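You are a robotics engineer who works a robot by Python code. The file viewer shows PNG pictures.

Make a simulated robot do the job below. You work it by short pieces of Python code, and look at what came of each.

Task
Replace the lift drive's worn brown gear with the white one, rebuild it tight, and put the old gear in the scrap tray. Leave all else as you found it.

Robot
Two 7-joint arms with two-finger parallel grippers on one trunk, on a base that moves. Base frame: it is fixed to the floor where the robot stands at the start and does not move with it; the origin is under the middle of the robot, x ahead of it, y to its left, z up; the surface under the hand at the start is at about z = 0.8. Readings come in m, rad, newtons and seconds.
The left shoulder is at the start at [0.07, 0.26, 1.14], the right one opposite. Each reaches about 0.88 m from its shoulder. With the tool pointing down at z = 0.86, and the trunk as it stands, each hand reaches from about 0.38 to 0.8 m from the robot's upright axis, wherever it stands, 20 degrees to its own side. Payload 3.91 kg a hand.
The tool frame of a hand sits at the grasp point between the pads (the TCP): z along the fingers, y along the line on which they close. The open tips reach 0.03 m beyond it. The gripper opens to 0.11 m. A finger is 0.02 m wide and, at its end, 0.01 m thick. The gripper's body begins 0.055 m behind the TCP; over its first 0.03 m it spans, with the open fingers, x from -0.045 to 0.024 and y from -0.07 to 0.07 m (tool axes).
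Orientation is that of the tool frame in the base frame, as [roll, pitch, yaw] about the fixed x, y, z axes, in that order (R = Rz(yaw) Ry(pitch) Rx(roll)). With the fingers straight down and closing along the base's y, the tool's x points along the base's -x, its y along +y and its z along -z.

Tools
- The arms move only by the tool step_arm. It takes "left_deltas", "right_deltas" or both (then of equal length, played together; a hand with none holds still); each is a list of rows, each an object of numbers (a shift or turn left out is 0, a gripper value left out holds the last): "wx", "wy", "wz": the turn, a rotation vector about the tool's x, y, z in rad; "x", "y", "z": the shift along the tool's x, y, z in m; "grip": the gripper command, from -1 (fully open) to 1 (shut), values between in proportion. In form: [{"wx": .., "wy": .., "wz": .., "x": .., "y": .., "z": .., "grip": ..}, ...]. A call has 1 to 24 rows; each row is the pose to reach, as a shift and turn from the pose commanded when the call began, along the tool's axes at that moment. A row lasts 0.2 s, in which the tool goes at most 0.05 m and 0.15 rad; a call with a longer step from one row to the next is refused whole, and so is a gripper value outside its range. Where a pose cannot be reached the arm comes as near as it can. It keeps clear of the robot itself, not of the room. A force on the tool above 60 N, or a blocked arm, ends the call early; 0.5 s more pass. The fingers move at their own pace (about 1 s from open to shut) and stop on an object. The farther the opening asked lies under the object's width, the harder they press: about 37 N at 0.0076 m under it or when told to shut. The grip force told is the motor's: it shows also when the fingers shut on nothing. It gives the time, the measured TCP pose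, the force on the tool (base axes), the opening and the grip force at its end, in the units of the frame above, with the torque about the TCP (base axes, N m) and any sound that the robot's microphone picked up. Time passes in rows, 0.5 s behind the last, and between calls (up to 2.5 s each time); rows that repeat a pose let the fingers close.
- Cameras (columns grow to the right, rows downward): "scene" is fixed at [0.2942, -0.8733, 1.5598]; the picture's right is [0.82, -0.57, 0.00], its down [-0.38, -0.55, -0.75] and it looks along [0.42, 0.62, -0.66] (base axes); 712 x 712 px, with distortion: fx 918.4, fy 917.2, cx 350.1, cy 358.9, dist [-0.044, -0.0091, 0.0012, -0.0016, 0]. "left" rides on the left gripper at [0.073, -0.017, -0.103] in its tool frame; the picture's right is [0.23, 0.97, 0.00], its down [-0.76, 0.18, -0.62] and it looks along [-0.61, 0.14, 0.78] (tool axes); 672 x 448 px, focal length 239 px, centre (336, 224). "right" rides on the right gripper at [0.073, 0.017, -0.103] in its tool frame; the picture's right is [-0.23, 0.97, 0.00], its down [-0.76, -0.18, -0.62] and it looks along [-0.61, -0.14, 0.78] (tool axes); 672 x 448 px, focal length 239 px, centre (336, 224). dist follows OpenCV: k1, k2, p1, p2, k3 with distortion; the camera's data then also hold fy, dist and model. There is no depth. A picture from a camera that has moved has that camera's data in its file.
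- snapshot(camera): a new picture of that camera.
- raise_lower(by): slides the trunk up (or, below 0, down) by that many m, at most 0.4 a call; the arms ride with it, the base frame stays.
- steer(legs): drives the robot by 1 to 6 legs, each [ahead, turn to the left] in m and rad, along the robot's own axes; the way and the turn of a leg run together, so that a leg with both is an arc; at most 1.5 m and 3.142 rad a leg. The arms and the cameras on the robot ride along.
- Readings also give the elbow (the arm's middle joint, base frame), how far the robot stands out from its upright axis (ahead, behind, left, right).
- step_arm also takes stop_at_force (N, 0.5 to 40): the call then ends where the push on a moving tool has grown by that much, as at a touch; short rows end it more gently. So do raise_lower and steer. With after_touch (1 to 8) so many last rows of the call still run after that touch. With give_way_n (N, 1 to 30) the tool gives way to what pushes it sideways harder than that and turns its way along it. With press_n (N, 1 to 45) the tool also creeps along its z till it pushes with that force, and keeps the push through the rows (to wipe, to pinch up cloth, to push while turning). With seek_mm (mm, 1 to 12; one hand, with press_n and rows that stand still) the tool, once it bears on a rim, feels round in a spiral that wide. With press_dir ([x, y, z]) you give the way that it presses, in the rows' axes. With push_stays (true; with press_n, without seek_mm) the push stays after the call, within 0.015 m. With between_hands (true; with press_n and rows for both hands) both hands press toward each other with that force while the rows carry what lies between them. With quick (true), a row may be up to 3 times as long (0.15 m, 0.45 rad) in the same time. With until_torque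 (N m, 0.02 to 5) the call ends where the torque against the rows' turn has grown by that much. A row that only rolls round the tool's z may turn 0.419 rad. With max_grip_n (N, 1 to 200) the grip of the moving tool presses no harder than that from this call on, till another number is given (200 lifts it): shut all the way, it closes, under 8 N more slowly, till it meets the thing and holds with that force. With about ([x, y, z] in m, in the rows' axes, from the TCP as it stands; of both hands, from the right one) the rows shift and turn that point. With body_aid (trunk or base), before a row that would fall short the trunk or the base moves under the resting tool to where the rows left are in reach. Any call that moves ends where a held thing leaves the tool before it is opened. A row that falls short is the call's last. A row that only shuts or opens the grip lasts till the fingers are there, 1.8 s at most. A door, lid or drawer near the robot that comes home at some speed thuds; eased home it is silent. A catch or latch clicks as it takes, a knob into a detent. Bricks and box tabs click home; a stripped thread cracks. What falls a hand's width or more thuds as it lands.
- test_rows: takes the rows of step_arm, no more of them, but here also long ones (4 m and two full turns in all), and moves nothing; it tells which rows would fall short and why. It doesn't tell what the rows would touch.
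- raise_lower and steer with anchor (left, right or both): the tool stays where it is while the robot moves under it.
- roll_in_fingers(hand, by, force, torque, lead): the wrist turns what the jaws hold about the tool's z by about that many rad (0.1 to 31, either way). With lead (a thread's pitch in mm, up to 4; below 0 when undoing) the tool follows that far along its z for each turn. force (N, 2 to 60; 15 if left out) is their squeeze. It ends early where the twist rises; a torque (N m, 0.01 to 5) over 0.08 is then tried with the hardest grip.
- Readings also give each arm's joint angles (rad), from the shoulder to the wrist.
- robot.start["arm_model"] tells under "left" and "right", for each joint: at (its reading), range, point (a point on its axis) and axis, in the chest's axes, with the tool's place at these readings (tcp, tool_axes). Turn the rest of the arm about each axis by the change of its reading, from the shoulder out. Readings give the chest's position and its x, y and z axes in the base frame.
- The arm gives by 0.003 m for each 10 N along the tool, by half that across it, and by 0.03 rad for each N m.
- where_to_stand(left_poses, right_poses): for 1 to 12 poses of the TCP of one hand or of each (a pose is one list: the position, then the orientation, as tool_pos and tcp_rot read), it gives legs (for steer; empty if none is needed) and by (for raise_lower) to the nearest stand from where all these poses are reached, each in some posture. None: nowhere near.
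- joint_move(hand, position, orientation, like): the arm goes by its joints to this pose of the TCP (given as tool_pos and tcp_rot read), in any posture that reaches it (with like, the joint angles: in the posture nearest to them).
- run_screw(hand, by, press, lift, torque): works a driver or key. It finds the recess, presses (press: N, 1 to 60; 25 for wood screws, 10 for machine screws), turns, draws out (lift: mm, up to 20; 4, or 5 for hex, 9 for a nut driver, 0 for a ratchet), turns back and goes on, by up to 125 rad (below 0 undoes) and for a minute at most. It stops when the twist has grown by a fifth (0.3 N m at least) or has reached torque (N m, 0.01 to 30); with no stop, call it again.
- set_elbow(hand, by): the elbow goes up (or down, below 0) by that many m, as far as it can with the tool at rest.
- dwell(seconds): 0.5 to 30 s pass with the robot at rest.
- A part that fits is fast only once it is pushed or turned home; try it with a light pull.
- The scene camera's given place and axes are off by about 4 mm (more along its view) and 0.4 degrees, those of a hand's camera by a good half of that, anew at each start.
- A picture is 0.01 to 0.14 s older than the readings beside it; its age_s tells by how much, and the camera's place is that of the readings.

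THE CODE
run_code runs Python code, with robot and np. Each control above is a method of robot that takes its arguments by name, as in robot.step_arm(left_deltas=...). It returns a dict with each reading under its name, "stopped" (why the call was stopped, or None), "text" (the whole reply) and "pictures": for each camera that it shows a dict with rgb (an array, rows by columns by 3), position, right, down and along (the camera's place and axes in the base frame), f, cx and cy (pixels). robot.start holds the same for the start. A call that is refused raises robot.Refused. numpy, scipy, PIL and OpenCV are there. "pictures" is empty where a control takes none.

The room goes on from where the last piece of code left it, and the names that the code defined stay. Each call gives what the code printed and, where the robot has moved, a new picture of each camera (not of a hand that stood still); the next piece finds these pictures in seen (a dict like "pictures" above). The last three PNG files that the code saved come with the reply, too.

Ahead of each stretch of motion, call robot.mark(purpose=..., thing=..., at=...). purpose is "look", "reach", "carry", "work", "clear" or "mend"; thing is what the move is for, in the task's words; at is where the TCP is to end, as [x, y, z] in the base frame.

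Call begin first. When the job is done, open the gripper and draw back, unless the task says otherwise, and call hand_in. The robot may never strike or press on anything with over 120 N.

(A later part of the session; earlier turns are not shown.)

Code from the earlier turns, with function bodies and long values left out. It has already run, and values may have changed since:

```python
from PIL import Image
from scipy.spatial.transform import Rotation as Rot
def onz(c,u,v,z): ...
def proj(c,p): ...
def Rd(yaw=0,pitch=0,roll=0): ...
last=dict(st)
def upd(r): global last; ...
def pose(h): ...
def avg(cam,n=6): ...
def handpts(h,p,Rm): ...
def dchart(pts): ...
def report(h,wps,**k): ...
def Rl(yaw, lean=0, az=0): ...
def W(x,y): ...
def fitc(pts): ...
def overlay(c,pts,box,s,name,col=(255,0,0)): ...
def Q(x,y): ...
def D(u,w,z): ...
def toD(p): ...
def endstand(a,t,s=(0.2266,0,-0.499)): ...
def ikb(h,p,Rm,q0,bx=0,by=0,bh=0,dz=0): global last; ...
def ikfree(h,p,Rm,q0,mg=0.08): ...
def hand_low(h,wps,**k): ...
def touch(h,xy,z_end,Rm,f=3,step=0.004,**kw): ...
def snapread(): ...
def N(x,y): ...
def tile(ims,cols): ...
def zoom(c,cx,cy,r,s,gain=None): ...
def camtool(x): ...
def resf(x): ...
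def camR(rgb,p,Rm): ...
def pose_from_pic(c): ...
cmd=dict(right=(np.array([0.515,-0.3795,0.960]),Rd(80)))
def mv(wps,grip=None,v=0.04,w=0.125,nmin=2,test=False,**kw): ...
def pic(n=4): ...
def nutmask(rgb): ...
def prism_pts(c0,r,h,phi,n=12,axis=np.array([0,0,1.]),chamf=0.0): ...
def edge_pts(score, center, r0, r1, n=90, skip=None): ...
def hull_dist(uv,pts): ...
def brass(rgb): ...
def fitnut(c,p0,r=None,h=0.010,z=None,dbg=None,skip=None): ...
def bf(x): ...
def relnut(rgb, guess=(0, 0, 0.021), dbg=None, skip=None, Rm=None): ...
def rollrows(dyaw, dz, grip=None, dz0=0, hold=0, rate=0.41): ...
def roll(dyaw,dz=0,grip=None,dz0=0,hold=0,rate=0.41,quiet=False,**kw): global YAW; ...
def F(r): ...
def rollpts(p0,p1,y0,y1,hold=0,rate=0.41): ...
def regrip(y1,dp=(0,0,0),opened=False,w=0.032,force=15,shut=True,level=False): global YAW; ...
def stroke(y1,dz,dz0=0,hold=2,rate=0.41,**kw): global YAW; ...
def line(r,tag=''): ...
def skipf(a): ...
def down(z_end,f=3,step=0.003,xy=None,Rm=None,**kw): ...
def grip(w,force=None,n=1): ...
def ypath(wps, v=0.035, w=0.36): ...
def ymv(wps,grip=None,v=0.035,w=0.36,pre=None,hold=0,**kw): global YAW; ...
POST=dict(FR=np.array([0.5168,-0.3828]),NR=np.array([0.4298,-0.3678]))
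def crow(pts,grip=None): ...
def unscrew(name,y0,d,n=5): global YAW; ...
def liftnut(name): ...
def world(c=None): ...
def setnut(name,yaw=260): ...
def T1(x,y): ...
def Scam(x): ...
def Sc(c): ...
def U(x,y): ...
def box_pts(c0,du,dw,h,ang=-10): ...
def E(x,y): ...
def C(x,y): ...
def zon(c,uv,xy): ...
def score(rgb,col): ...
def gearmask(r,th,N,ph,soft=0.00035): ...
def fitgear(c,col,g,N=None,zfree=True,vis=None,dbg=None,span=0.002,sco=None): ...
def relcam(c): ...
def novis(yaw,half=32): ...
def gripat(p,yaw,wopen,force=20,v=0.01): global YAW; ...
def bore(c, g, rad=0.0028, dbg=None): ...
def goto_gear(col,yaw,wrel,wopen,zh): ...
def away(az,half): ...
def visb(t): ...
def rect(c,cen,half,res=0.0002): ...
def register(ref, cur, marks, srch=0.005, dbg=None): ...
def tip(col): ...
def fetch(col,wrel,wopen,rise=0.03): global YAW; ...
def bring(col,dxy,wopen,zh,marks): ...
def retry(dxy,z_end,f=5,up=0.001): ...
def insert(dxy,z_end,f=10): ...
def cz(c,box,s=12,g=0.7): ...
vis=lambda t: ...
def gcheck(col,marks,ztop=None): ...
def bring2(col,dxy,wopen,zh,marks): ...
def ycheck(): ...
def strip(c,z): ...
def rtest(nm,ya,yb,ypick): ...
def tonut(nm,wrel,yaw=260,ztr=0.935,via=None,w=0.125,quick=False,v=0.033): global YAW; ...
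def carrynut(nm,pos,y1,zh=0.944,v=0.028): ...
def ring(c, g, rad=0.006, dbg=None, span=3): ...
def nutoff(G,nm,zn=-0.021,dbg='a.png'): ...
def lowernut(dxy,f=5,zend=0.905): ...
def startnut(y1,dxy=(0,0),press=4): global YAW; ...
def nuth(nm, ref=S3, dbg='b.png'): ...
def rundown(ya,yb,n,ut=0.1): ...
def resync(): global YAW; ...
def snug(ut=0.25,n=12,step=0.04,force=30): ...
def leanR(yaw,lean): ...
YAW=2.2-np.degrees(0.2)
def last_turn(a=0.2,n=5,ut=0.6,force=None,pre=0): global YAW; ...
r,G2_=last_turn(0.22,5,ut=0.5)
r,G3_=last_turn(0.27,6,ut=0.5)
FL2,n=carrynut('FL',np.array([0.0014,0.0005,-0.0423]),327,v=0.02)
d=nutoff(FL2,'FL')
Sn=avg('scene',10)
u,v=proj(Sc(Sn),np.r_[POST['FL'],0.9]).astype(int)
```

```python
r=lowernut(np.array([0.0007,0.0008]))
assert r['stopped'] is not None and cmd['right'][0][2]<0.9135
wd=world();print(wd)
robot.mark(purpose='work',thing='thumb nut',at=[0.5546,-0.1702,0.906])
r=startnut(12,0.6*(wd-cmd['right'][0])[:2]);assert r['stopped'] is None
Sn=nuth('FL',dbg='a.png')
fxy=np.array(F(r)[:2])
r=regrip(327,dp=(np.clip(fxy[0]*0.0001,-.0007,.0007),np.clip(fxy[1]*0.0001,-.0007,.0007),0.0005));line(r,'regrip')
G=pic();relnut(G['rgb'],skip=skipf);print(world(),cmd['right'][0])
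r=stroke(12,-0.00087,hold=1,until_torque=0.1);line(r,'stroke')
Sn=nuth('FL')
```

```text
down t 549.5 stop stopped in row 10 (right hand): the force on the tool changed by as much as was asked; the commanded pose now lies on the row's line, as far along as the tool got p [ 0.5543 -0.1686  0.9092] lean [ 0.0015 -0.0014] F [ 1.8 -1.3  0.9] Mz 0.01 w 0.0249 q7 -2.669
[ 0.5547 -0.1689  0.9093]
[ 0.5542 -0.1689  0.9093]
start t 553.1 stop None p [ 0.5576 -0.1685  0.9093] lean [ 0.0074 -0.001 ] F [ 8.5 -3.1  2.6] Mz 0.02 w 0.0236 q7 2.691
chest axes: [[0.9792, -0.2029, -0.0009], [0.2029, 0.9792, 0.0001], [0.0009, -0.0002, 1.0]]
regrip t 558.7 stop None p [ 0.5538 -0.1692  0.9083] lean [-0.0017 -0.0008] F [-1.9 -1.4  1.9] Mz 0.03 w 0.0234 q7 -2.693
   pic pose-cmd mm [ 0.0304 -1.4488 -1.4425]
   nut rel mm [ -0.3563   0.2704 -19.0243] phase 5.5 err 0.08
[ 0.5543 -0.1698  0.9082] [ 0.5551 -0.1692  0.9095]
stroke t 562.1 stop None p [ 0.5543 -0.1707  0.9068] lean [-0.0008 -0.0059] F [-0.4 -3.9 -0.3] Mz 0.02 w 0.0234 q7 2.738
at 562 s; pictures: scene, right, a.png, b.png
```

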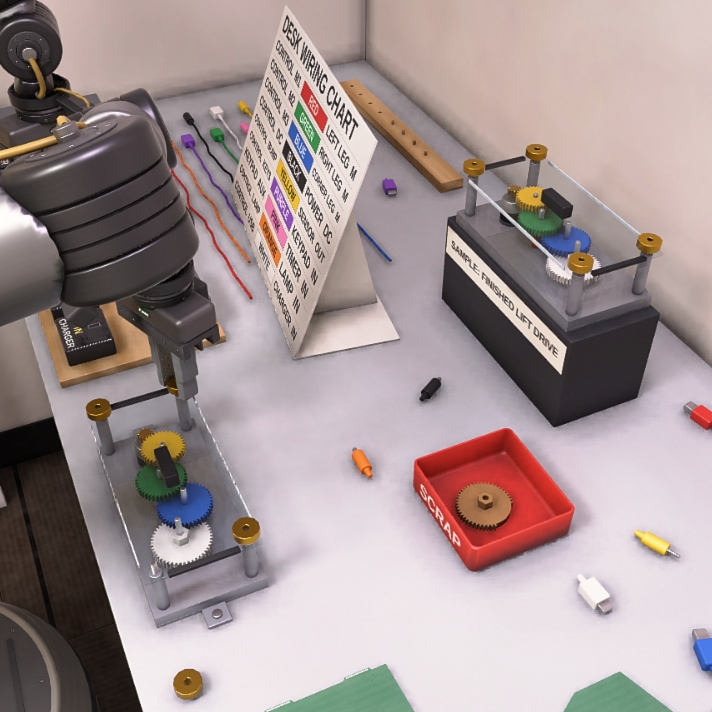

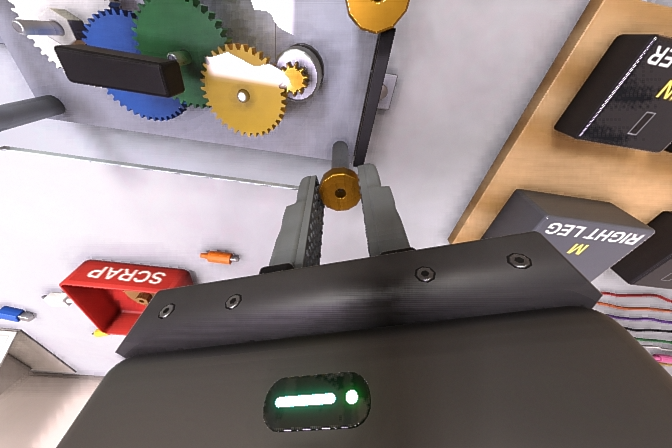

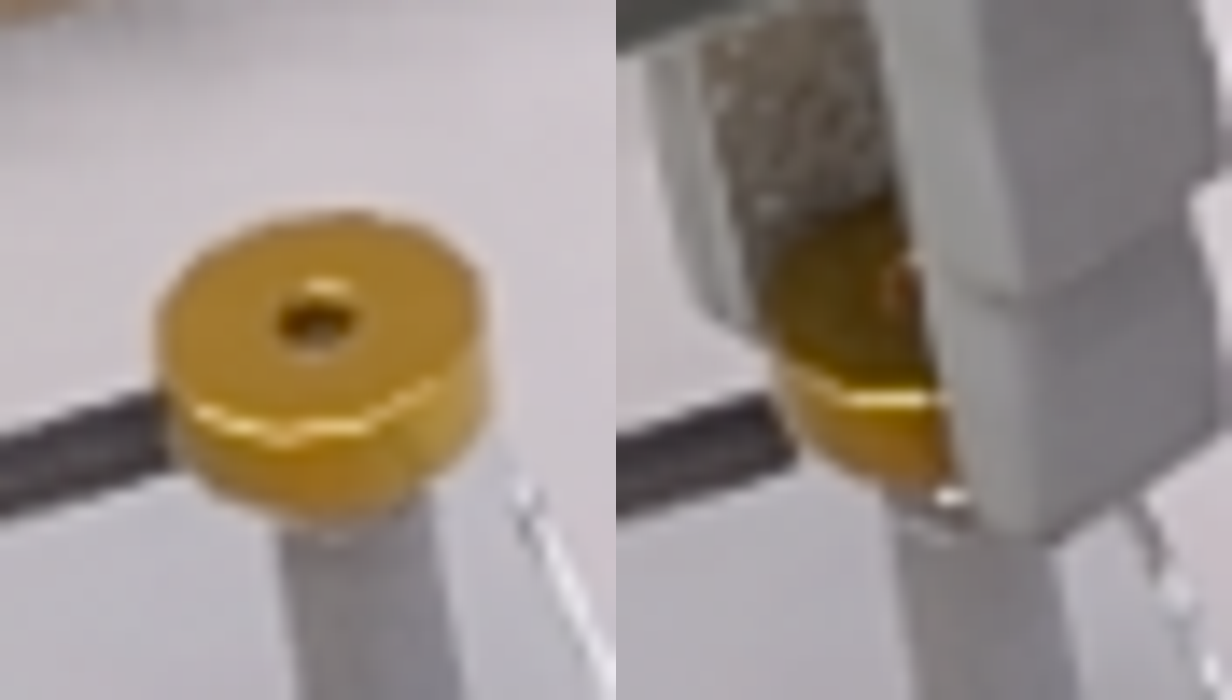

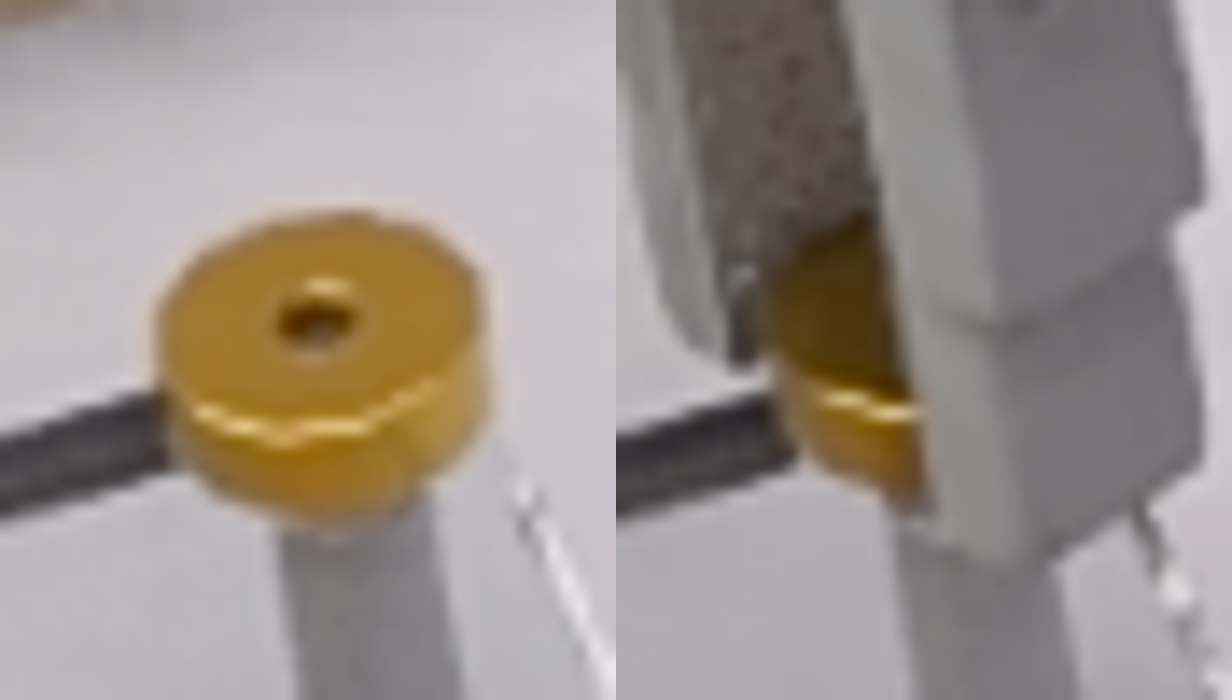

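```python
def finish(ya,yb,dp):
    r=regrip(ya,dp=dp);line(r,'regrip')
    for k in range(2):
        r=stroke(yb,-0.00087,hold=1,until_torque=0.1);line(r,'stroke');assert r['stopped'] is None
        r=regrip(ya,force=15 if k==0 else 28);line(r,'regrip')
    r=stroke(yb,-0.00087,hold=0,rate=0.24,until_torque=0.12);line(r,'stroke')
    if r['stopped'] is not None: resync()
    G=avg('right',4);relnut(G['rgb'],skip=skipf,Rm=Rd(YAW));print(YAW);return r,G
r,G0=finish(327,12,(0,-0.0004,0.0008))
Sn=nuth('FL')
```

```text
regrip t 567.1 stop None p [ 0.5526 -0.1679  0.9066] lean [0.0006 0.0027] F [-1.2 -0.9 -0.3] Mz 0.01 w 0.0234 q7 -2.677
stroke t 570.6 stop None p [ 0.553  -0.1698  0.9065] lean [-0.0006 -0.0069] F [-1.7 -3.2  0.1] Mz 0.05 w 0.0234 q7 2.738
regrip t 575.3 stop None p [ 0.5546 -0.1697  0.9073] lean [0.0061 0.0003] F [-0.1 -0.6 -0.1] Mz 0.0 w 0.0234 q7 -2.686
stroke t 578.7 stop None p [ 0.554  -0.1711  0.9065] lean [-0.0004 -0.0027] F [ 1.9 -2.   1.3] Mz 0.02 w 0.0234 q7 2.733
regrip t 583.2 stop None p [ 0.5548 -0.1697  0.9068] lean [0.0022 0.0016] F [-1.6 -2.  -0.2] Mz -0.05 w 0.0232 q7 -2.679
stroke t 587.2 stop stopped in row 18 (right hand): the torque grew by the amount asked; the commanded pose is now the measured one p [ 0.5561 -0.1708  0.9056] lean [ 0.0034 -0.004 ] F [ 1.8 -0.8  0. ] Mz -0.13 w 0.0232 q7 0.97
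   nut rel mm [ -0.0547   0.1683 -20.2893] phase 16.5 err 0.15
112.90664219018059
at 587 s; pictures: scene, right, b.png
```

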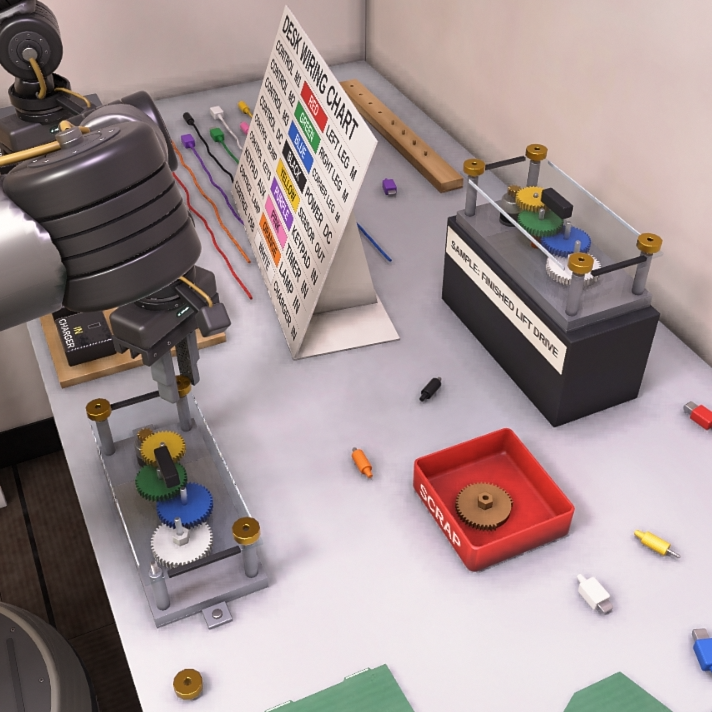

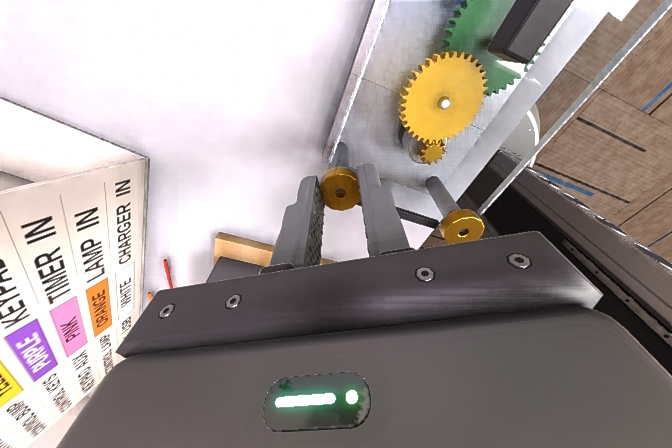

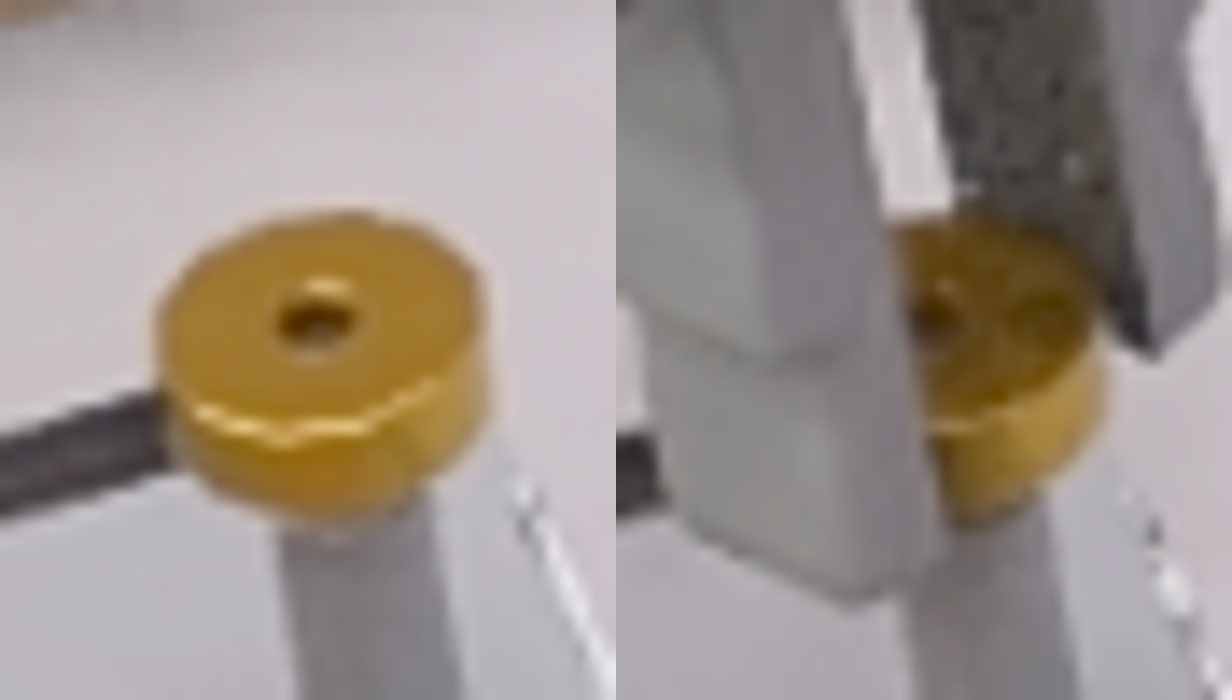

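```python
r,G1_=last_turn(0.37,7,ut=0.65)
tile([zoom(c,340,188,32,10) for c in (G0,G1_)],2).save('a.png')
```

```text
snug t 591.0 stop None p [ 0.556  -0.1708  0.9056] lean [ 0.0039 -0.0048] F [-1.4  -0.07  0.08] Mz 0.31 w 0.0237 q7 1.325
   yaw 91.7 M [-0.04, -0.01, 0.31] gf 25.2 []
   nut rel mm [ -0.0569   0.1641 -20.2676] phase 27.3 err 0.12
at 591 s; pictures: scene, right, a.png
```

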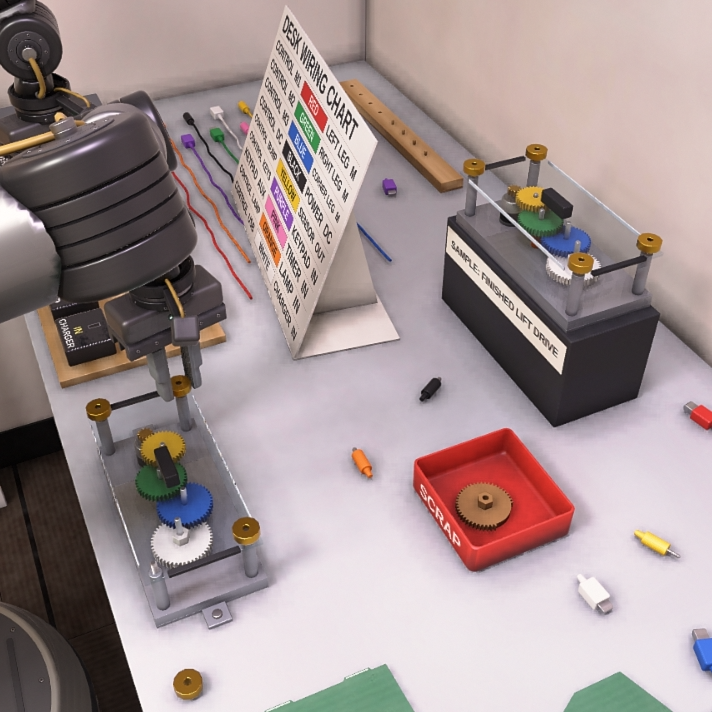

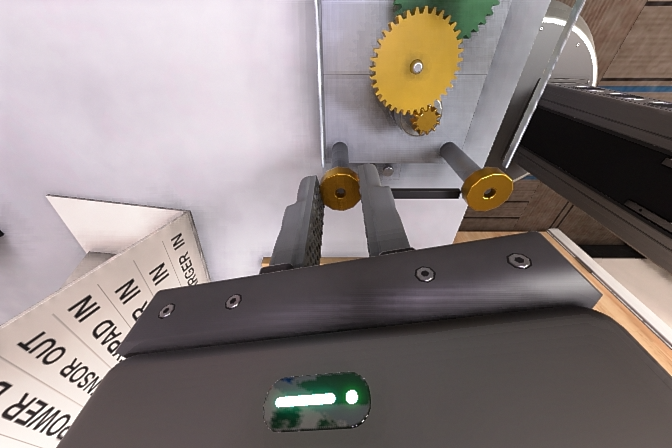

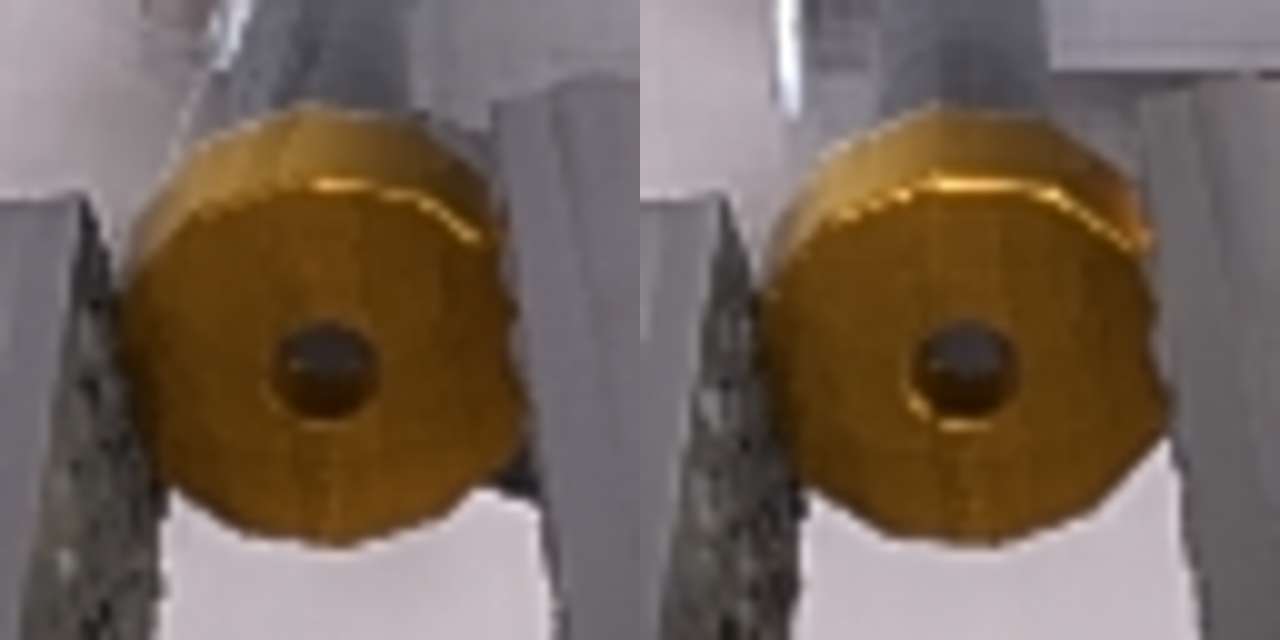

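```python
NR1,pos,ph=tonut('NR',0.036,260,ztr=0.947,w=0.25,quick=True,v=0.035)
print(pose('right')[0]-cmd['right'][0], last['right_tcp_rot'])
```

```text
17 every row is in reach
mv t 595.7 stop None p [ 0.4152 -0.4478  0.8567] lean [-0.0009  0.0042] F [ 0.6  0.2 -0.3] Mz 0.01 w 0.0375 q7 -2.201
   pic pose-cmd mm [2.4217 0.3707 0.3708]
   nut rel mm [ -2.4425  -0.4381 -43.1306] phase 10.4 err 0.14
   bore mm [ -2.6199  -1.1194 -43.1306] px [336.7686 177.3259] q 0.34
[0.0015 0.0005 0.0007] [-3.14, -0.004, 1.41]
at 596 s; pictures: scene, right, a.png
```

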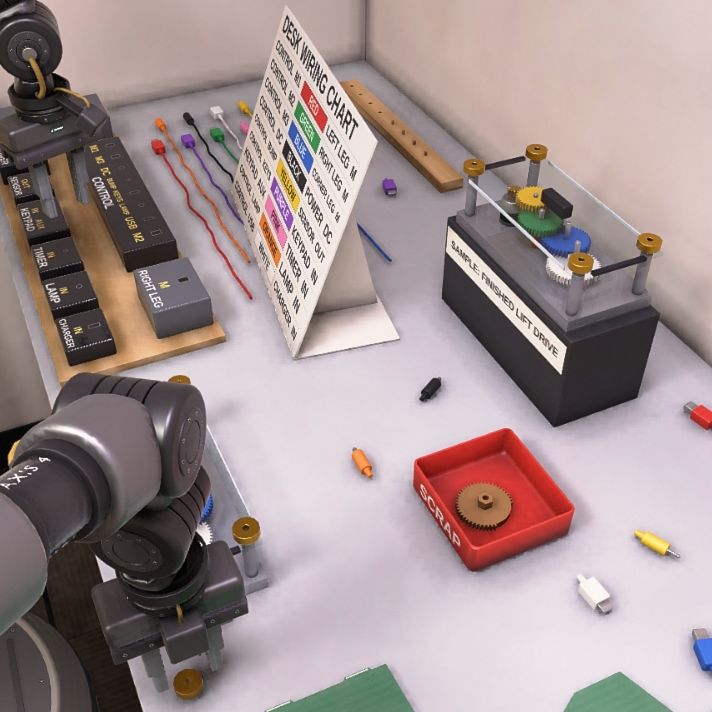

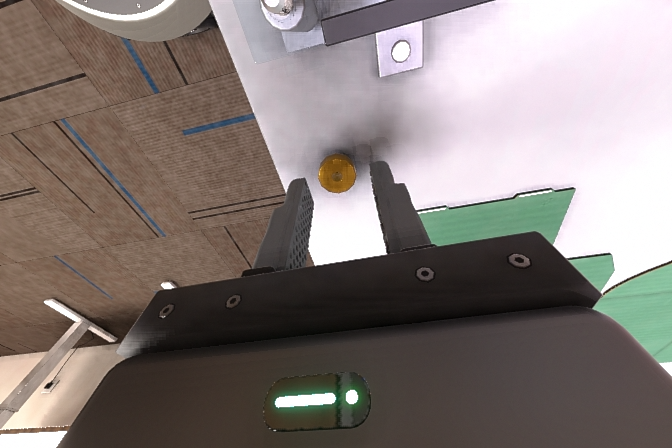

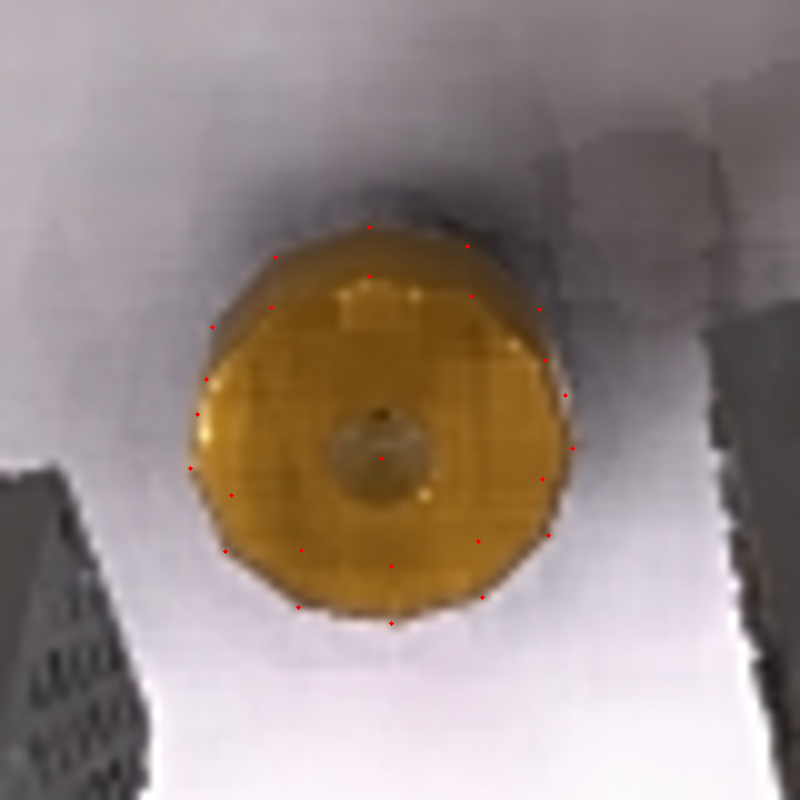

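```python
NR2,n=carrynut('NR',pos,305,v=0.022)
d=nutoff(NR2,'NR');print(d*1000)
Sn=avg('scene',10);u,v=proj(Sc(Sn),np.r_[POST['NR'],0.9]).astype(int);cz(Sn,(u-35,v-45,u+35,v+45),10).save('b.png');print(u-35,v-45)
print(proj(Sc(Sn),np.array([np.r_[POST['NR'],z] for z in (0.869,0.883,0.923)])))
```

```text
grip t 598.1 stop None p [ 0.4143 -0.4501  0.8347] lean [-0.0019  0.0044] F [ 0.16 -0.07  0.12] Mz -0.02 w 0.0247 q7 -2.234
   gf 17.7
   pic pose-cmd mm [ 1.5429 -2.4288  0.183 ]
   nut rel mm [  0.0057   1.6447 -19.9832] phase 10.4 err 0.18
mv t 600.6 stop None p [ 0.4327 -0.3687  0.9432] lean [0.0009 0.0031] F [-0.12  0.21 -0.14] Mz -0.01 w 0.0247 q7 -2.651
   read-cmd mm [ 1.741  0.267 -0.8  ]
   pic pose-cmd mm [ 1.858  -1.0065 -1.1579]
   nut rel mm [ -1.3779   2.0971 -18.7114] phase 25.2 err 0.05
   ring mm [ 428.9656 -365.5957  869.    ] r 5.76 px [338.5988 150.7964] q 0.46
cmd R nut [ -0.8625   0.8857 -21.    ] r 13.121429809408411 post-nut mm [-1.1309  2.4856]
   ring mm [ 429.0007 -365.3804  869.    ] r 5.75 px [338.5993 150.7887] q 0.46
read R nut [ -0.8375   0.9575 -21.    ] r 13.117907647384774 post-nut mm [-1.1208  2.6291]
lag [ 1.7878 -0.2424 -0.9432]
[-1.1259  2.5574]
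114 504
[[154.6851 570.7787]
 [152.435  561.4605]
 [145.7226 533.61  ]]
at 601 s; pictures: scene, right, a.png, b.png
```

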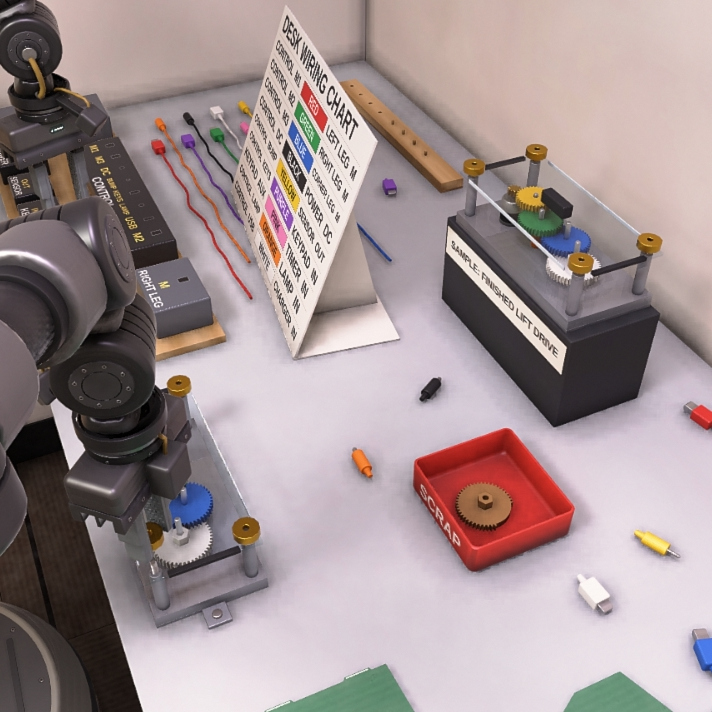

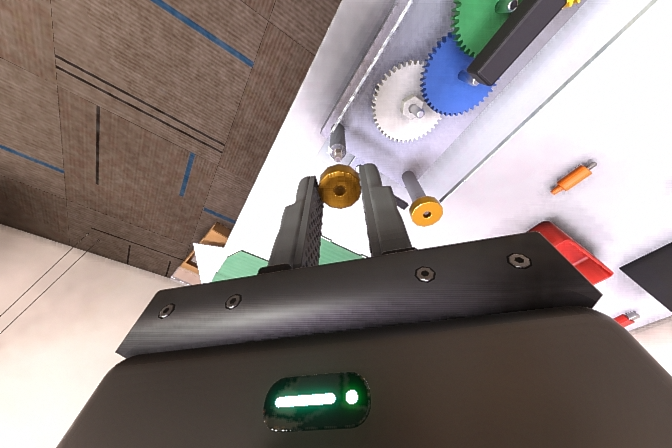

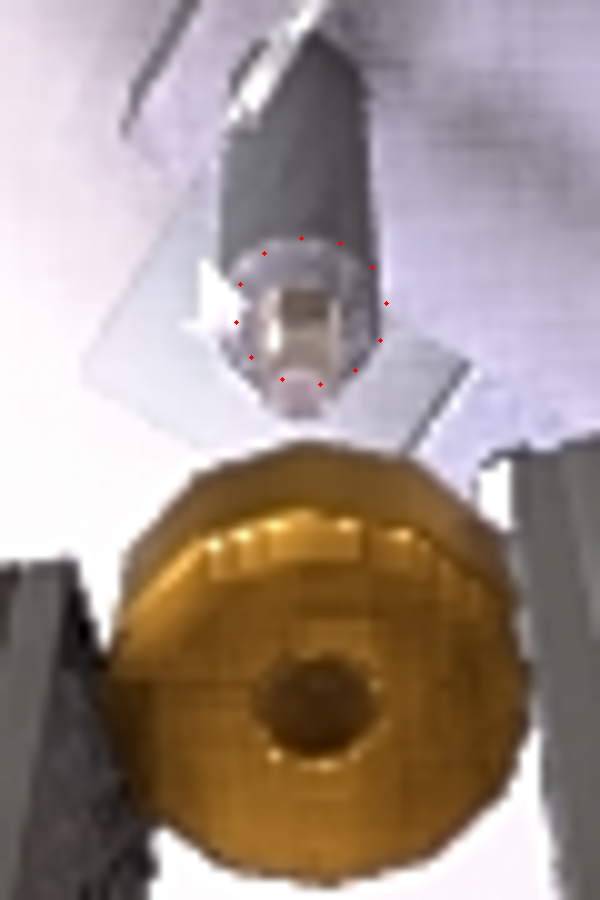

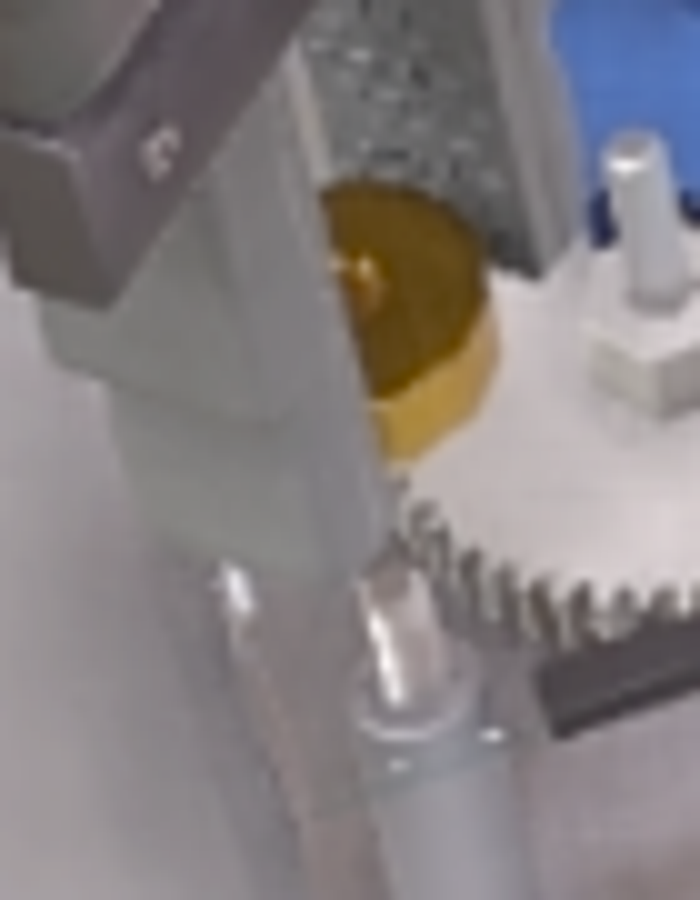

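```python
p=np.r_[cmd['right'][0][:2],0.9435];c=camR(NR2['rgb'],p,cmd['right'][1])
s=onz(c,337.65,151.1,0.869);t=onz(c,337.7,159.2,0.883)
for zn in (-0.0195,-0.0205):
    pos,rr,ph,e=fitnut(c,p+[0,0,zn],h=0.008,z=p[2]+zn,skip=skipf);print(zn,(s-pos)[:2]*1000,(t-pos)[:2]*1000)
Sc_=Sc(Sn)
from itertools import product
ims=[]
for off in ([0,0],[0.0013,-0.002]):
    overlay(Sc_,prism_pts(np.r_[POST['NR']+np.array(off)+[0.0003,-0.0005],0.9235],0.01285,0.008,np.radians(25)),(124,509,174,569),14,'t.png');ims.append(Image.open('t.png').copy())
tile(ims,2).save('a.png')
```

```text
-0.0195 [-1.3598  1.2201] [-1.2125  0.8421]
-0.0205 [-1.6131  1.7429] [-1.4659  1.3649]
at 601 s; pictures: t.png, a.png
```

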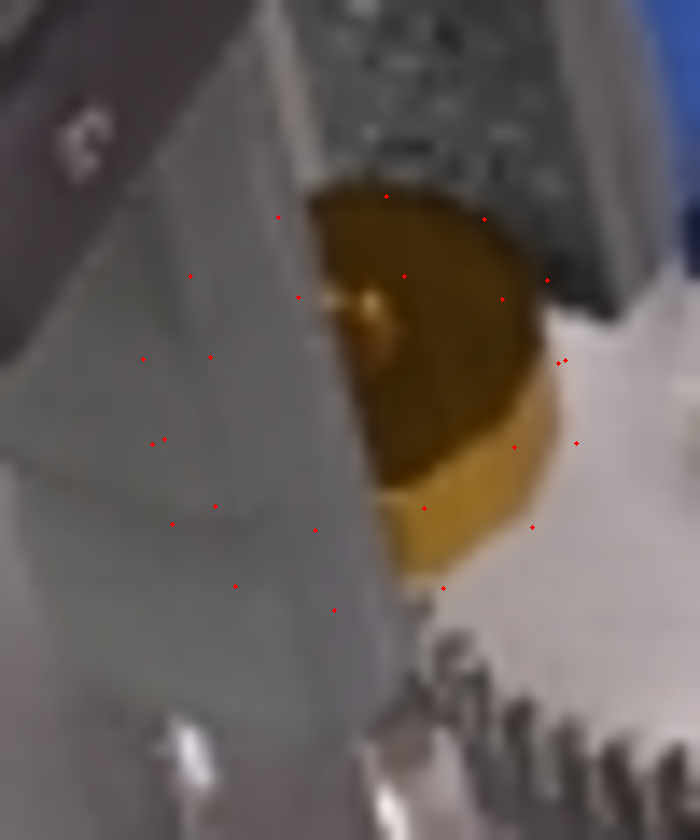

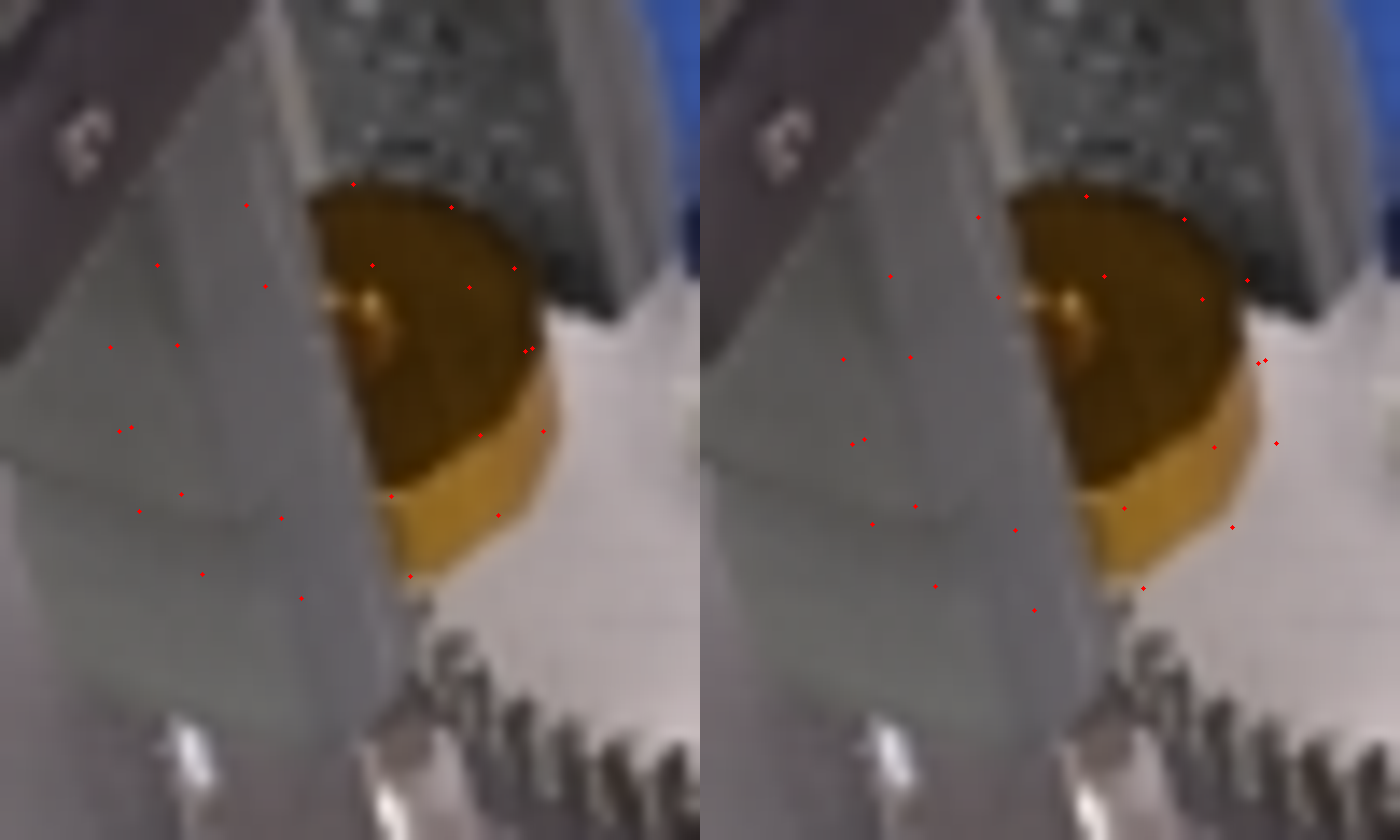

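```python
r=lowernut(np.array([-0.0012,0.0009]))
NR3=pic();n,ph=relnut(NR3['rgb'],skip=skipf);wd=world();print(wd)
Sn=nuth('NR')
nn=np.array([-0.0011,0.0014,0])
def arcpts(y1,dxy):
    p0=cmd['right'][0];pts=rollpts(p0,p0+np.r_[dxy,0],YAW,y1,hold=1)
    return [(p+nn-Rot.from_euler('z',(y1-YAW)*t,degrees=True).apply(nn),Rm,t) for p,Rm,t in pts]
print(robot.test_rows(right_deltas=crow(arcpts(-10,(0,0))))['text'])
```

```text
down t 603.2 stop stopped in row 10 (right hand): the force on the tool changed by as much as was asked; the commanded pose now lies on the row's line, as far along as the tool got p [ 0.4327 -0.3683  0.9086] lean [0.0021 0.0015] F [-0.6  0.6  1.1] Mz 0.02 w 0.0243 q7 -2.653
[ 0.4298 -0.3681  0.9084]
   pic pose-cmd mm [ 2.2613 -1.4751 -0.3699]
   nut rel mm [ -1.5125   2.2803 -19.2855] phase 23.8 err 0.14
[ 0.4324 -0.3688  0.9084]
every row is in reach
at 603 s; pictures: scene, right, b.png
```

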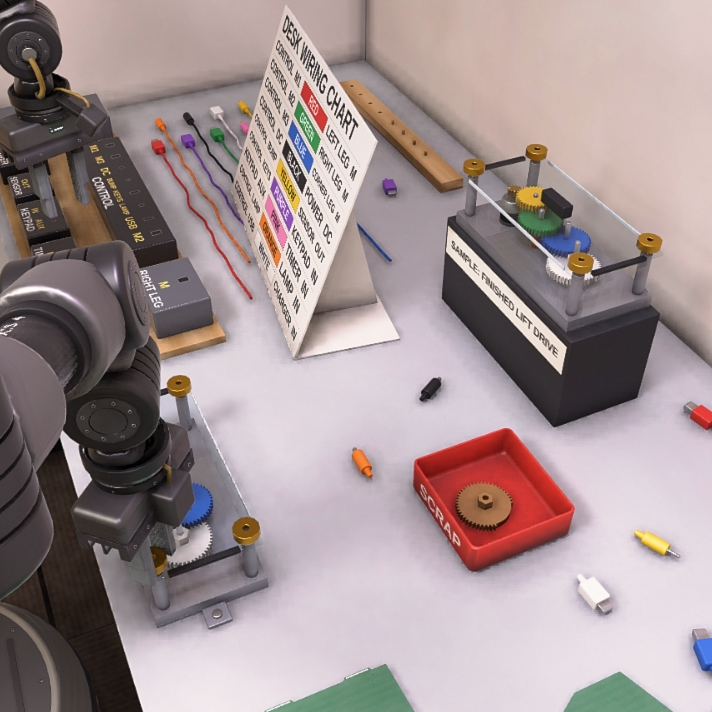

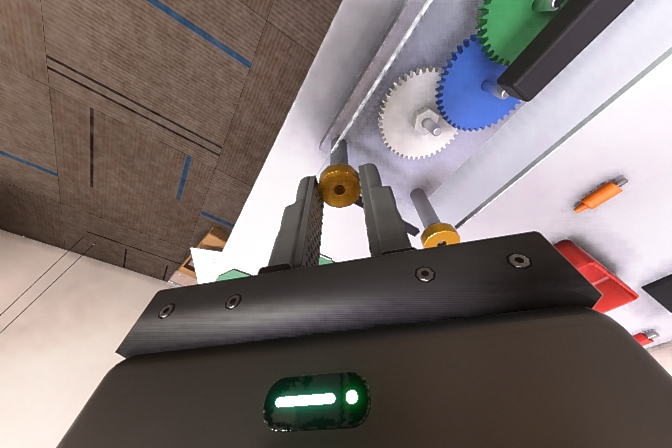

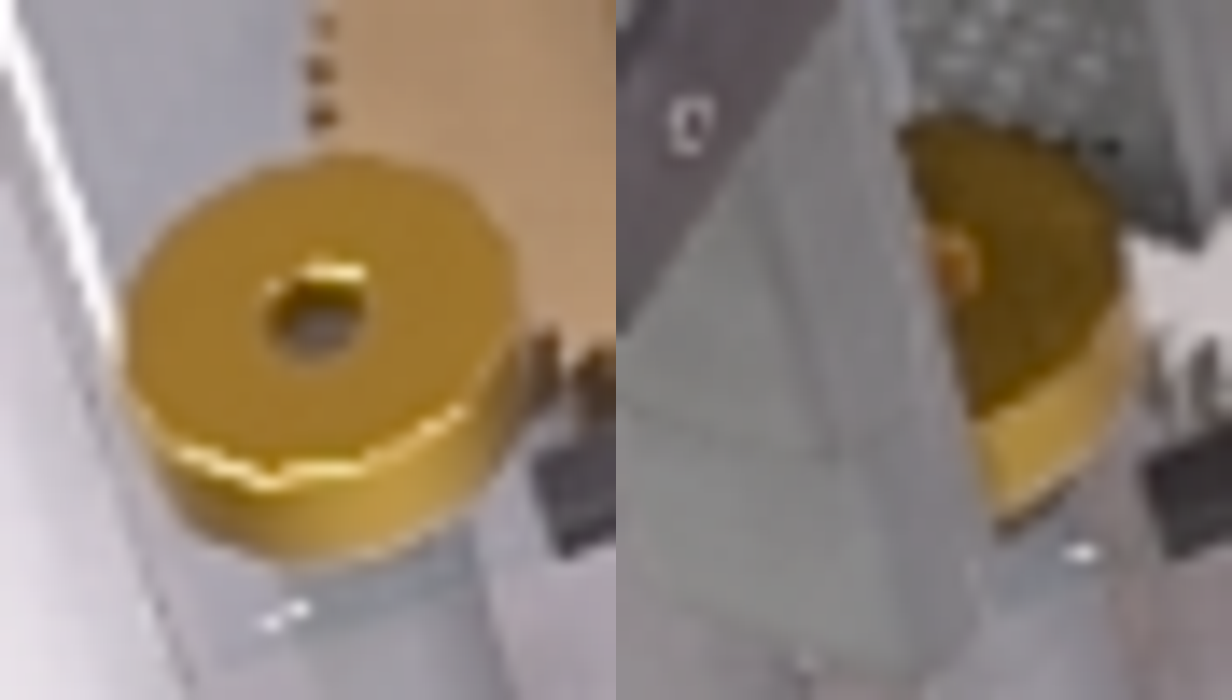

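```python
robot.mark(purpose='work',thing='thumb nut',at=[0.4298,-0.3678,0.906])
nn=np.array([-0.0013,0.0019,0]);y0=YAW
pts=arcpts(-10,(0.0004,-0.0003));cen=cmd['right'][0]+nn+[0.0004,-0.0003,0]
try:
    r=upd(robot.step_arm(right_deltas=crow(pts),press_n=4,until_torque=0.15,max_grip_n=15));line(r,'start')
except robot.Refused as e:
    print('refused',e);raise
assert r['stopped'] is None
YAW=-10;cmd['right']=(np.r_[pts[-1][0][:2],world()[2]],Rd(YAW))
Sn=nuth('NR',dbg='a.png')
dp=cen-cmd['right'][0];dp[2]=0.0012;print(dp)
r=regrip(305,dp=dp,w=0.034);line(r,'regrip')
G=pic();relnut(G['rgb'],skip=skipf);print(world(),cmd['right'][0])
Sn=nuth('NR')
```

```text
start t 606.8 stop None p [ 0.4327 -0.3665  0.9084] lean [-0.0042 -0.0009] F [-2.3  2.8  4.2] Mz 0.03 w 0.0244 q7 2.847
[-0.0023  0.0004  0.0012]
regrip t 612.0 stop None p [ 0.4313 -0.3677  0.9073] lean [-0.0016  0.0013] F [ 0.4  0.6 -0.4] Mz -0.01 w 0.0244 q7 -2.651
   pic pose-cmd mm [ 2.7931 -1.3496 -2.0363]
   nut rel mm [ -0.9617   1.3814 -19.2276] phase 6.8 err 0.10
[ 0.4314 -0.3677  0.9074] [ 0.4289 -0.3665  0.9096]
at 612 s; pictures: scene, a.png, b.png
```

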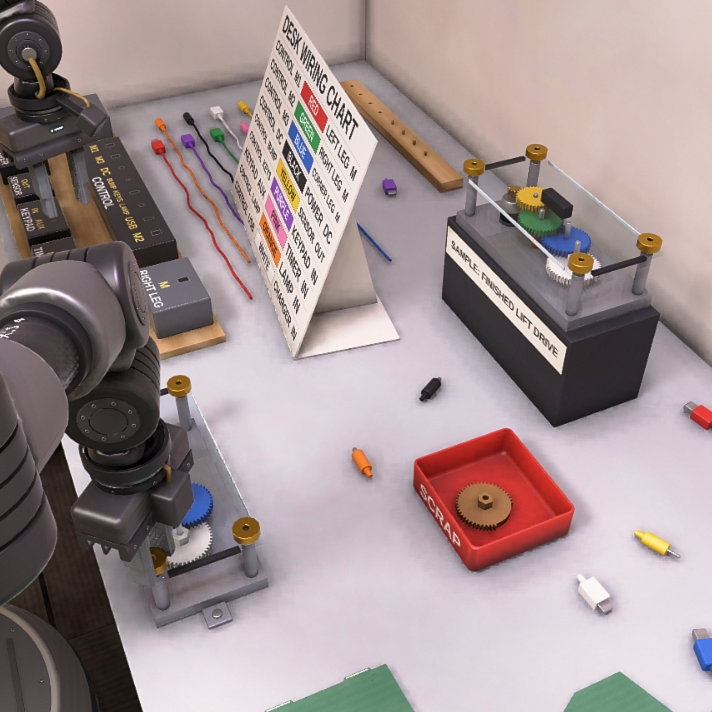

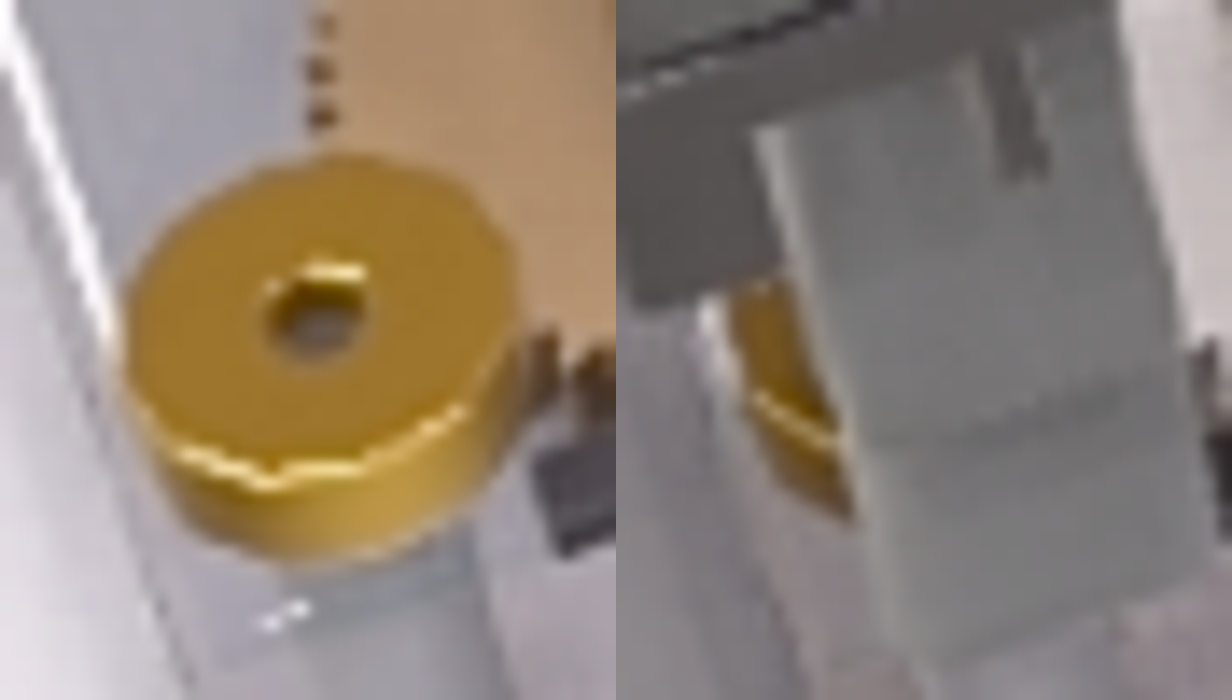

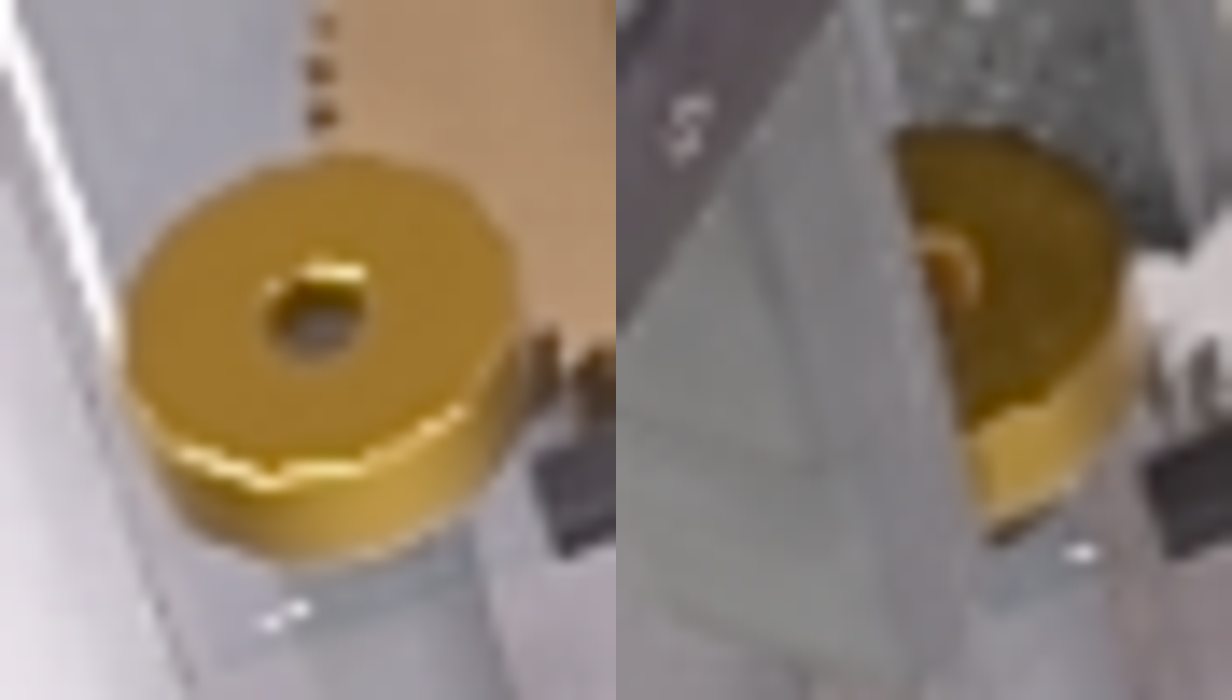

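```python
nn=np.array([-0.0006,0.0009,0]);cen=cmd['right'][0]+nn
pts=[(p+[0,0,-0.00087*t],Rm,t) for p,Rm,t in arcpts(-10,(0,0))]
r=upd(robot.step_arm(right_deltas=crow(pts),until_torque=0.1));line(r,'stroke');assert r['stopped'] is None
YAW=-10;cmd['right']=(pts[-1][0].copy(),Rd(YAW))
dp=cen-cmd['right'][0];dp[2]=0.0015;print(dp)
r,G0=finish(305,-10,dp)
Sn=nuth('NR')
```

```text
stroke t 615.6 stop None p [ 0.431  -0.3657  0.9067] lean [-0.0034 -0.0021] F [-1.9 -1.9  1.9] Mz 0.0 w 0.0244 q7 2.852
[-0.0011  0.0002  0.0015]
regrip t 620.5 stop None p [ 0.4292 -0.3664  0.9066] lean [0.0013 0.0009] F [-0.1  0.1  0. ] Mz 0.0 w 0.0244 q7 -2.644
stroke t 623.9 stop None p [ 0.4304 -0.3663  0.9064] lean [-0.0048  0.0014] F [-2.3 -1.1 -0.2] Mz -0.02 w 0.0244 q7 2.857
regrip t 629.0 stop None p [ 0.4302 -0.3665  0.9077] lean [ 0.003  -0.0015] F [-0.8  0.3  0.7] Mz -0.01 w 0.024 q7 -2.637
stroke t 633.0 stop None p [ 0.4297 -0.3677  0.9074] lean [-0.0031 -0.0001] F [-1.7  1.5 -0.2] Mz 0.07 w 0.024 q7 2.852
regrip t 637.7 stop None p [ 0.4296 -0.3666  0.9083] lean [ 0.0007 -0.002 ] F [ 1.5 -1.1  0.9] Mz 0.0 w 0.0235 q7 -2.644
stroke t 641.1 stop stopped in row 16 (right hand): the torque grew by the amount asked; the commanded pose is now the measured one p [ 0.4305 -0.3673  0.9068] lean [ 0.0045 -0.0043] F [ 2.7 -0.2  0.2] Mz -0.17 w 0.0235 q7 0.579
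   nut rel mm [  0.2974  -0.3205 -21.8689] phase 8.5 err 0.10
120.9853471015252
at 641 s; pictures: scene, right, b.png
```

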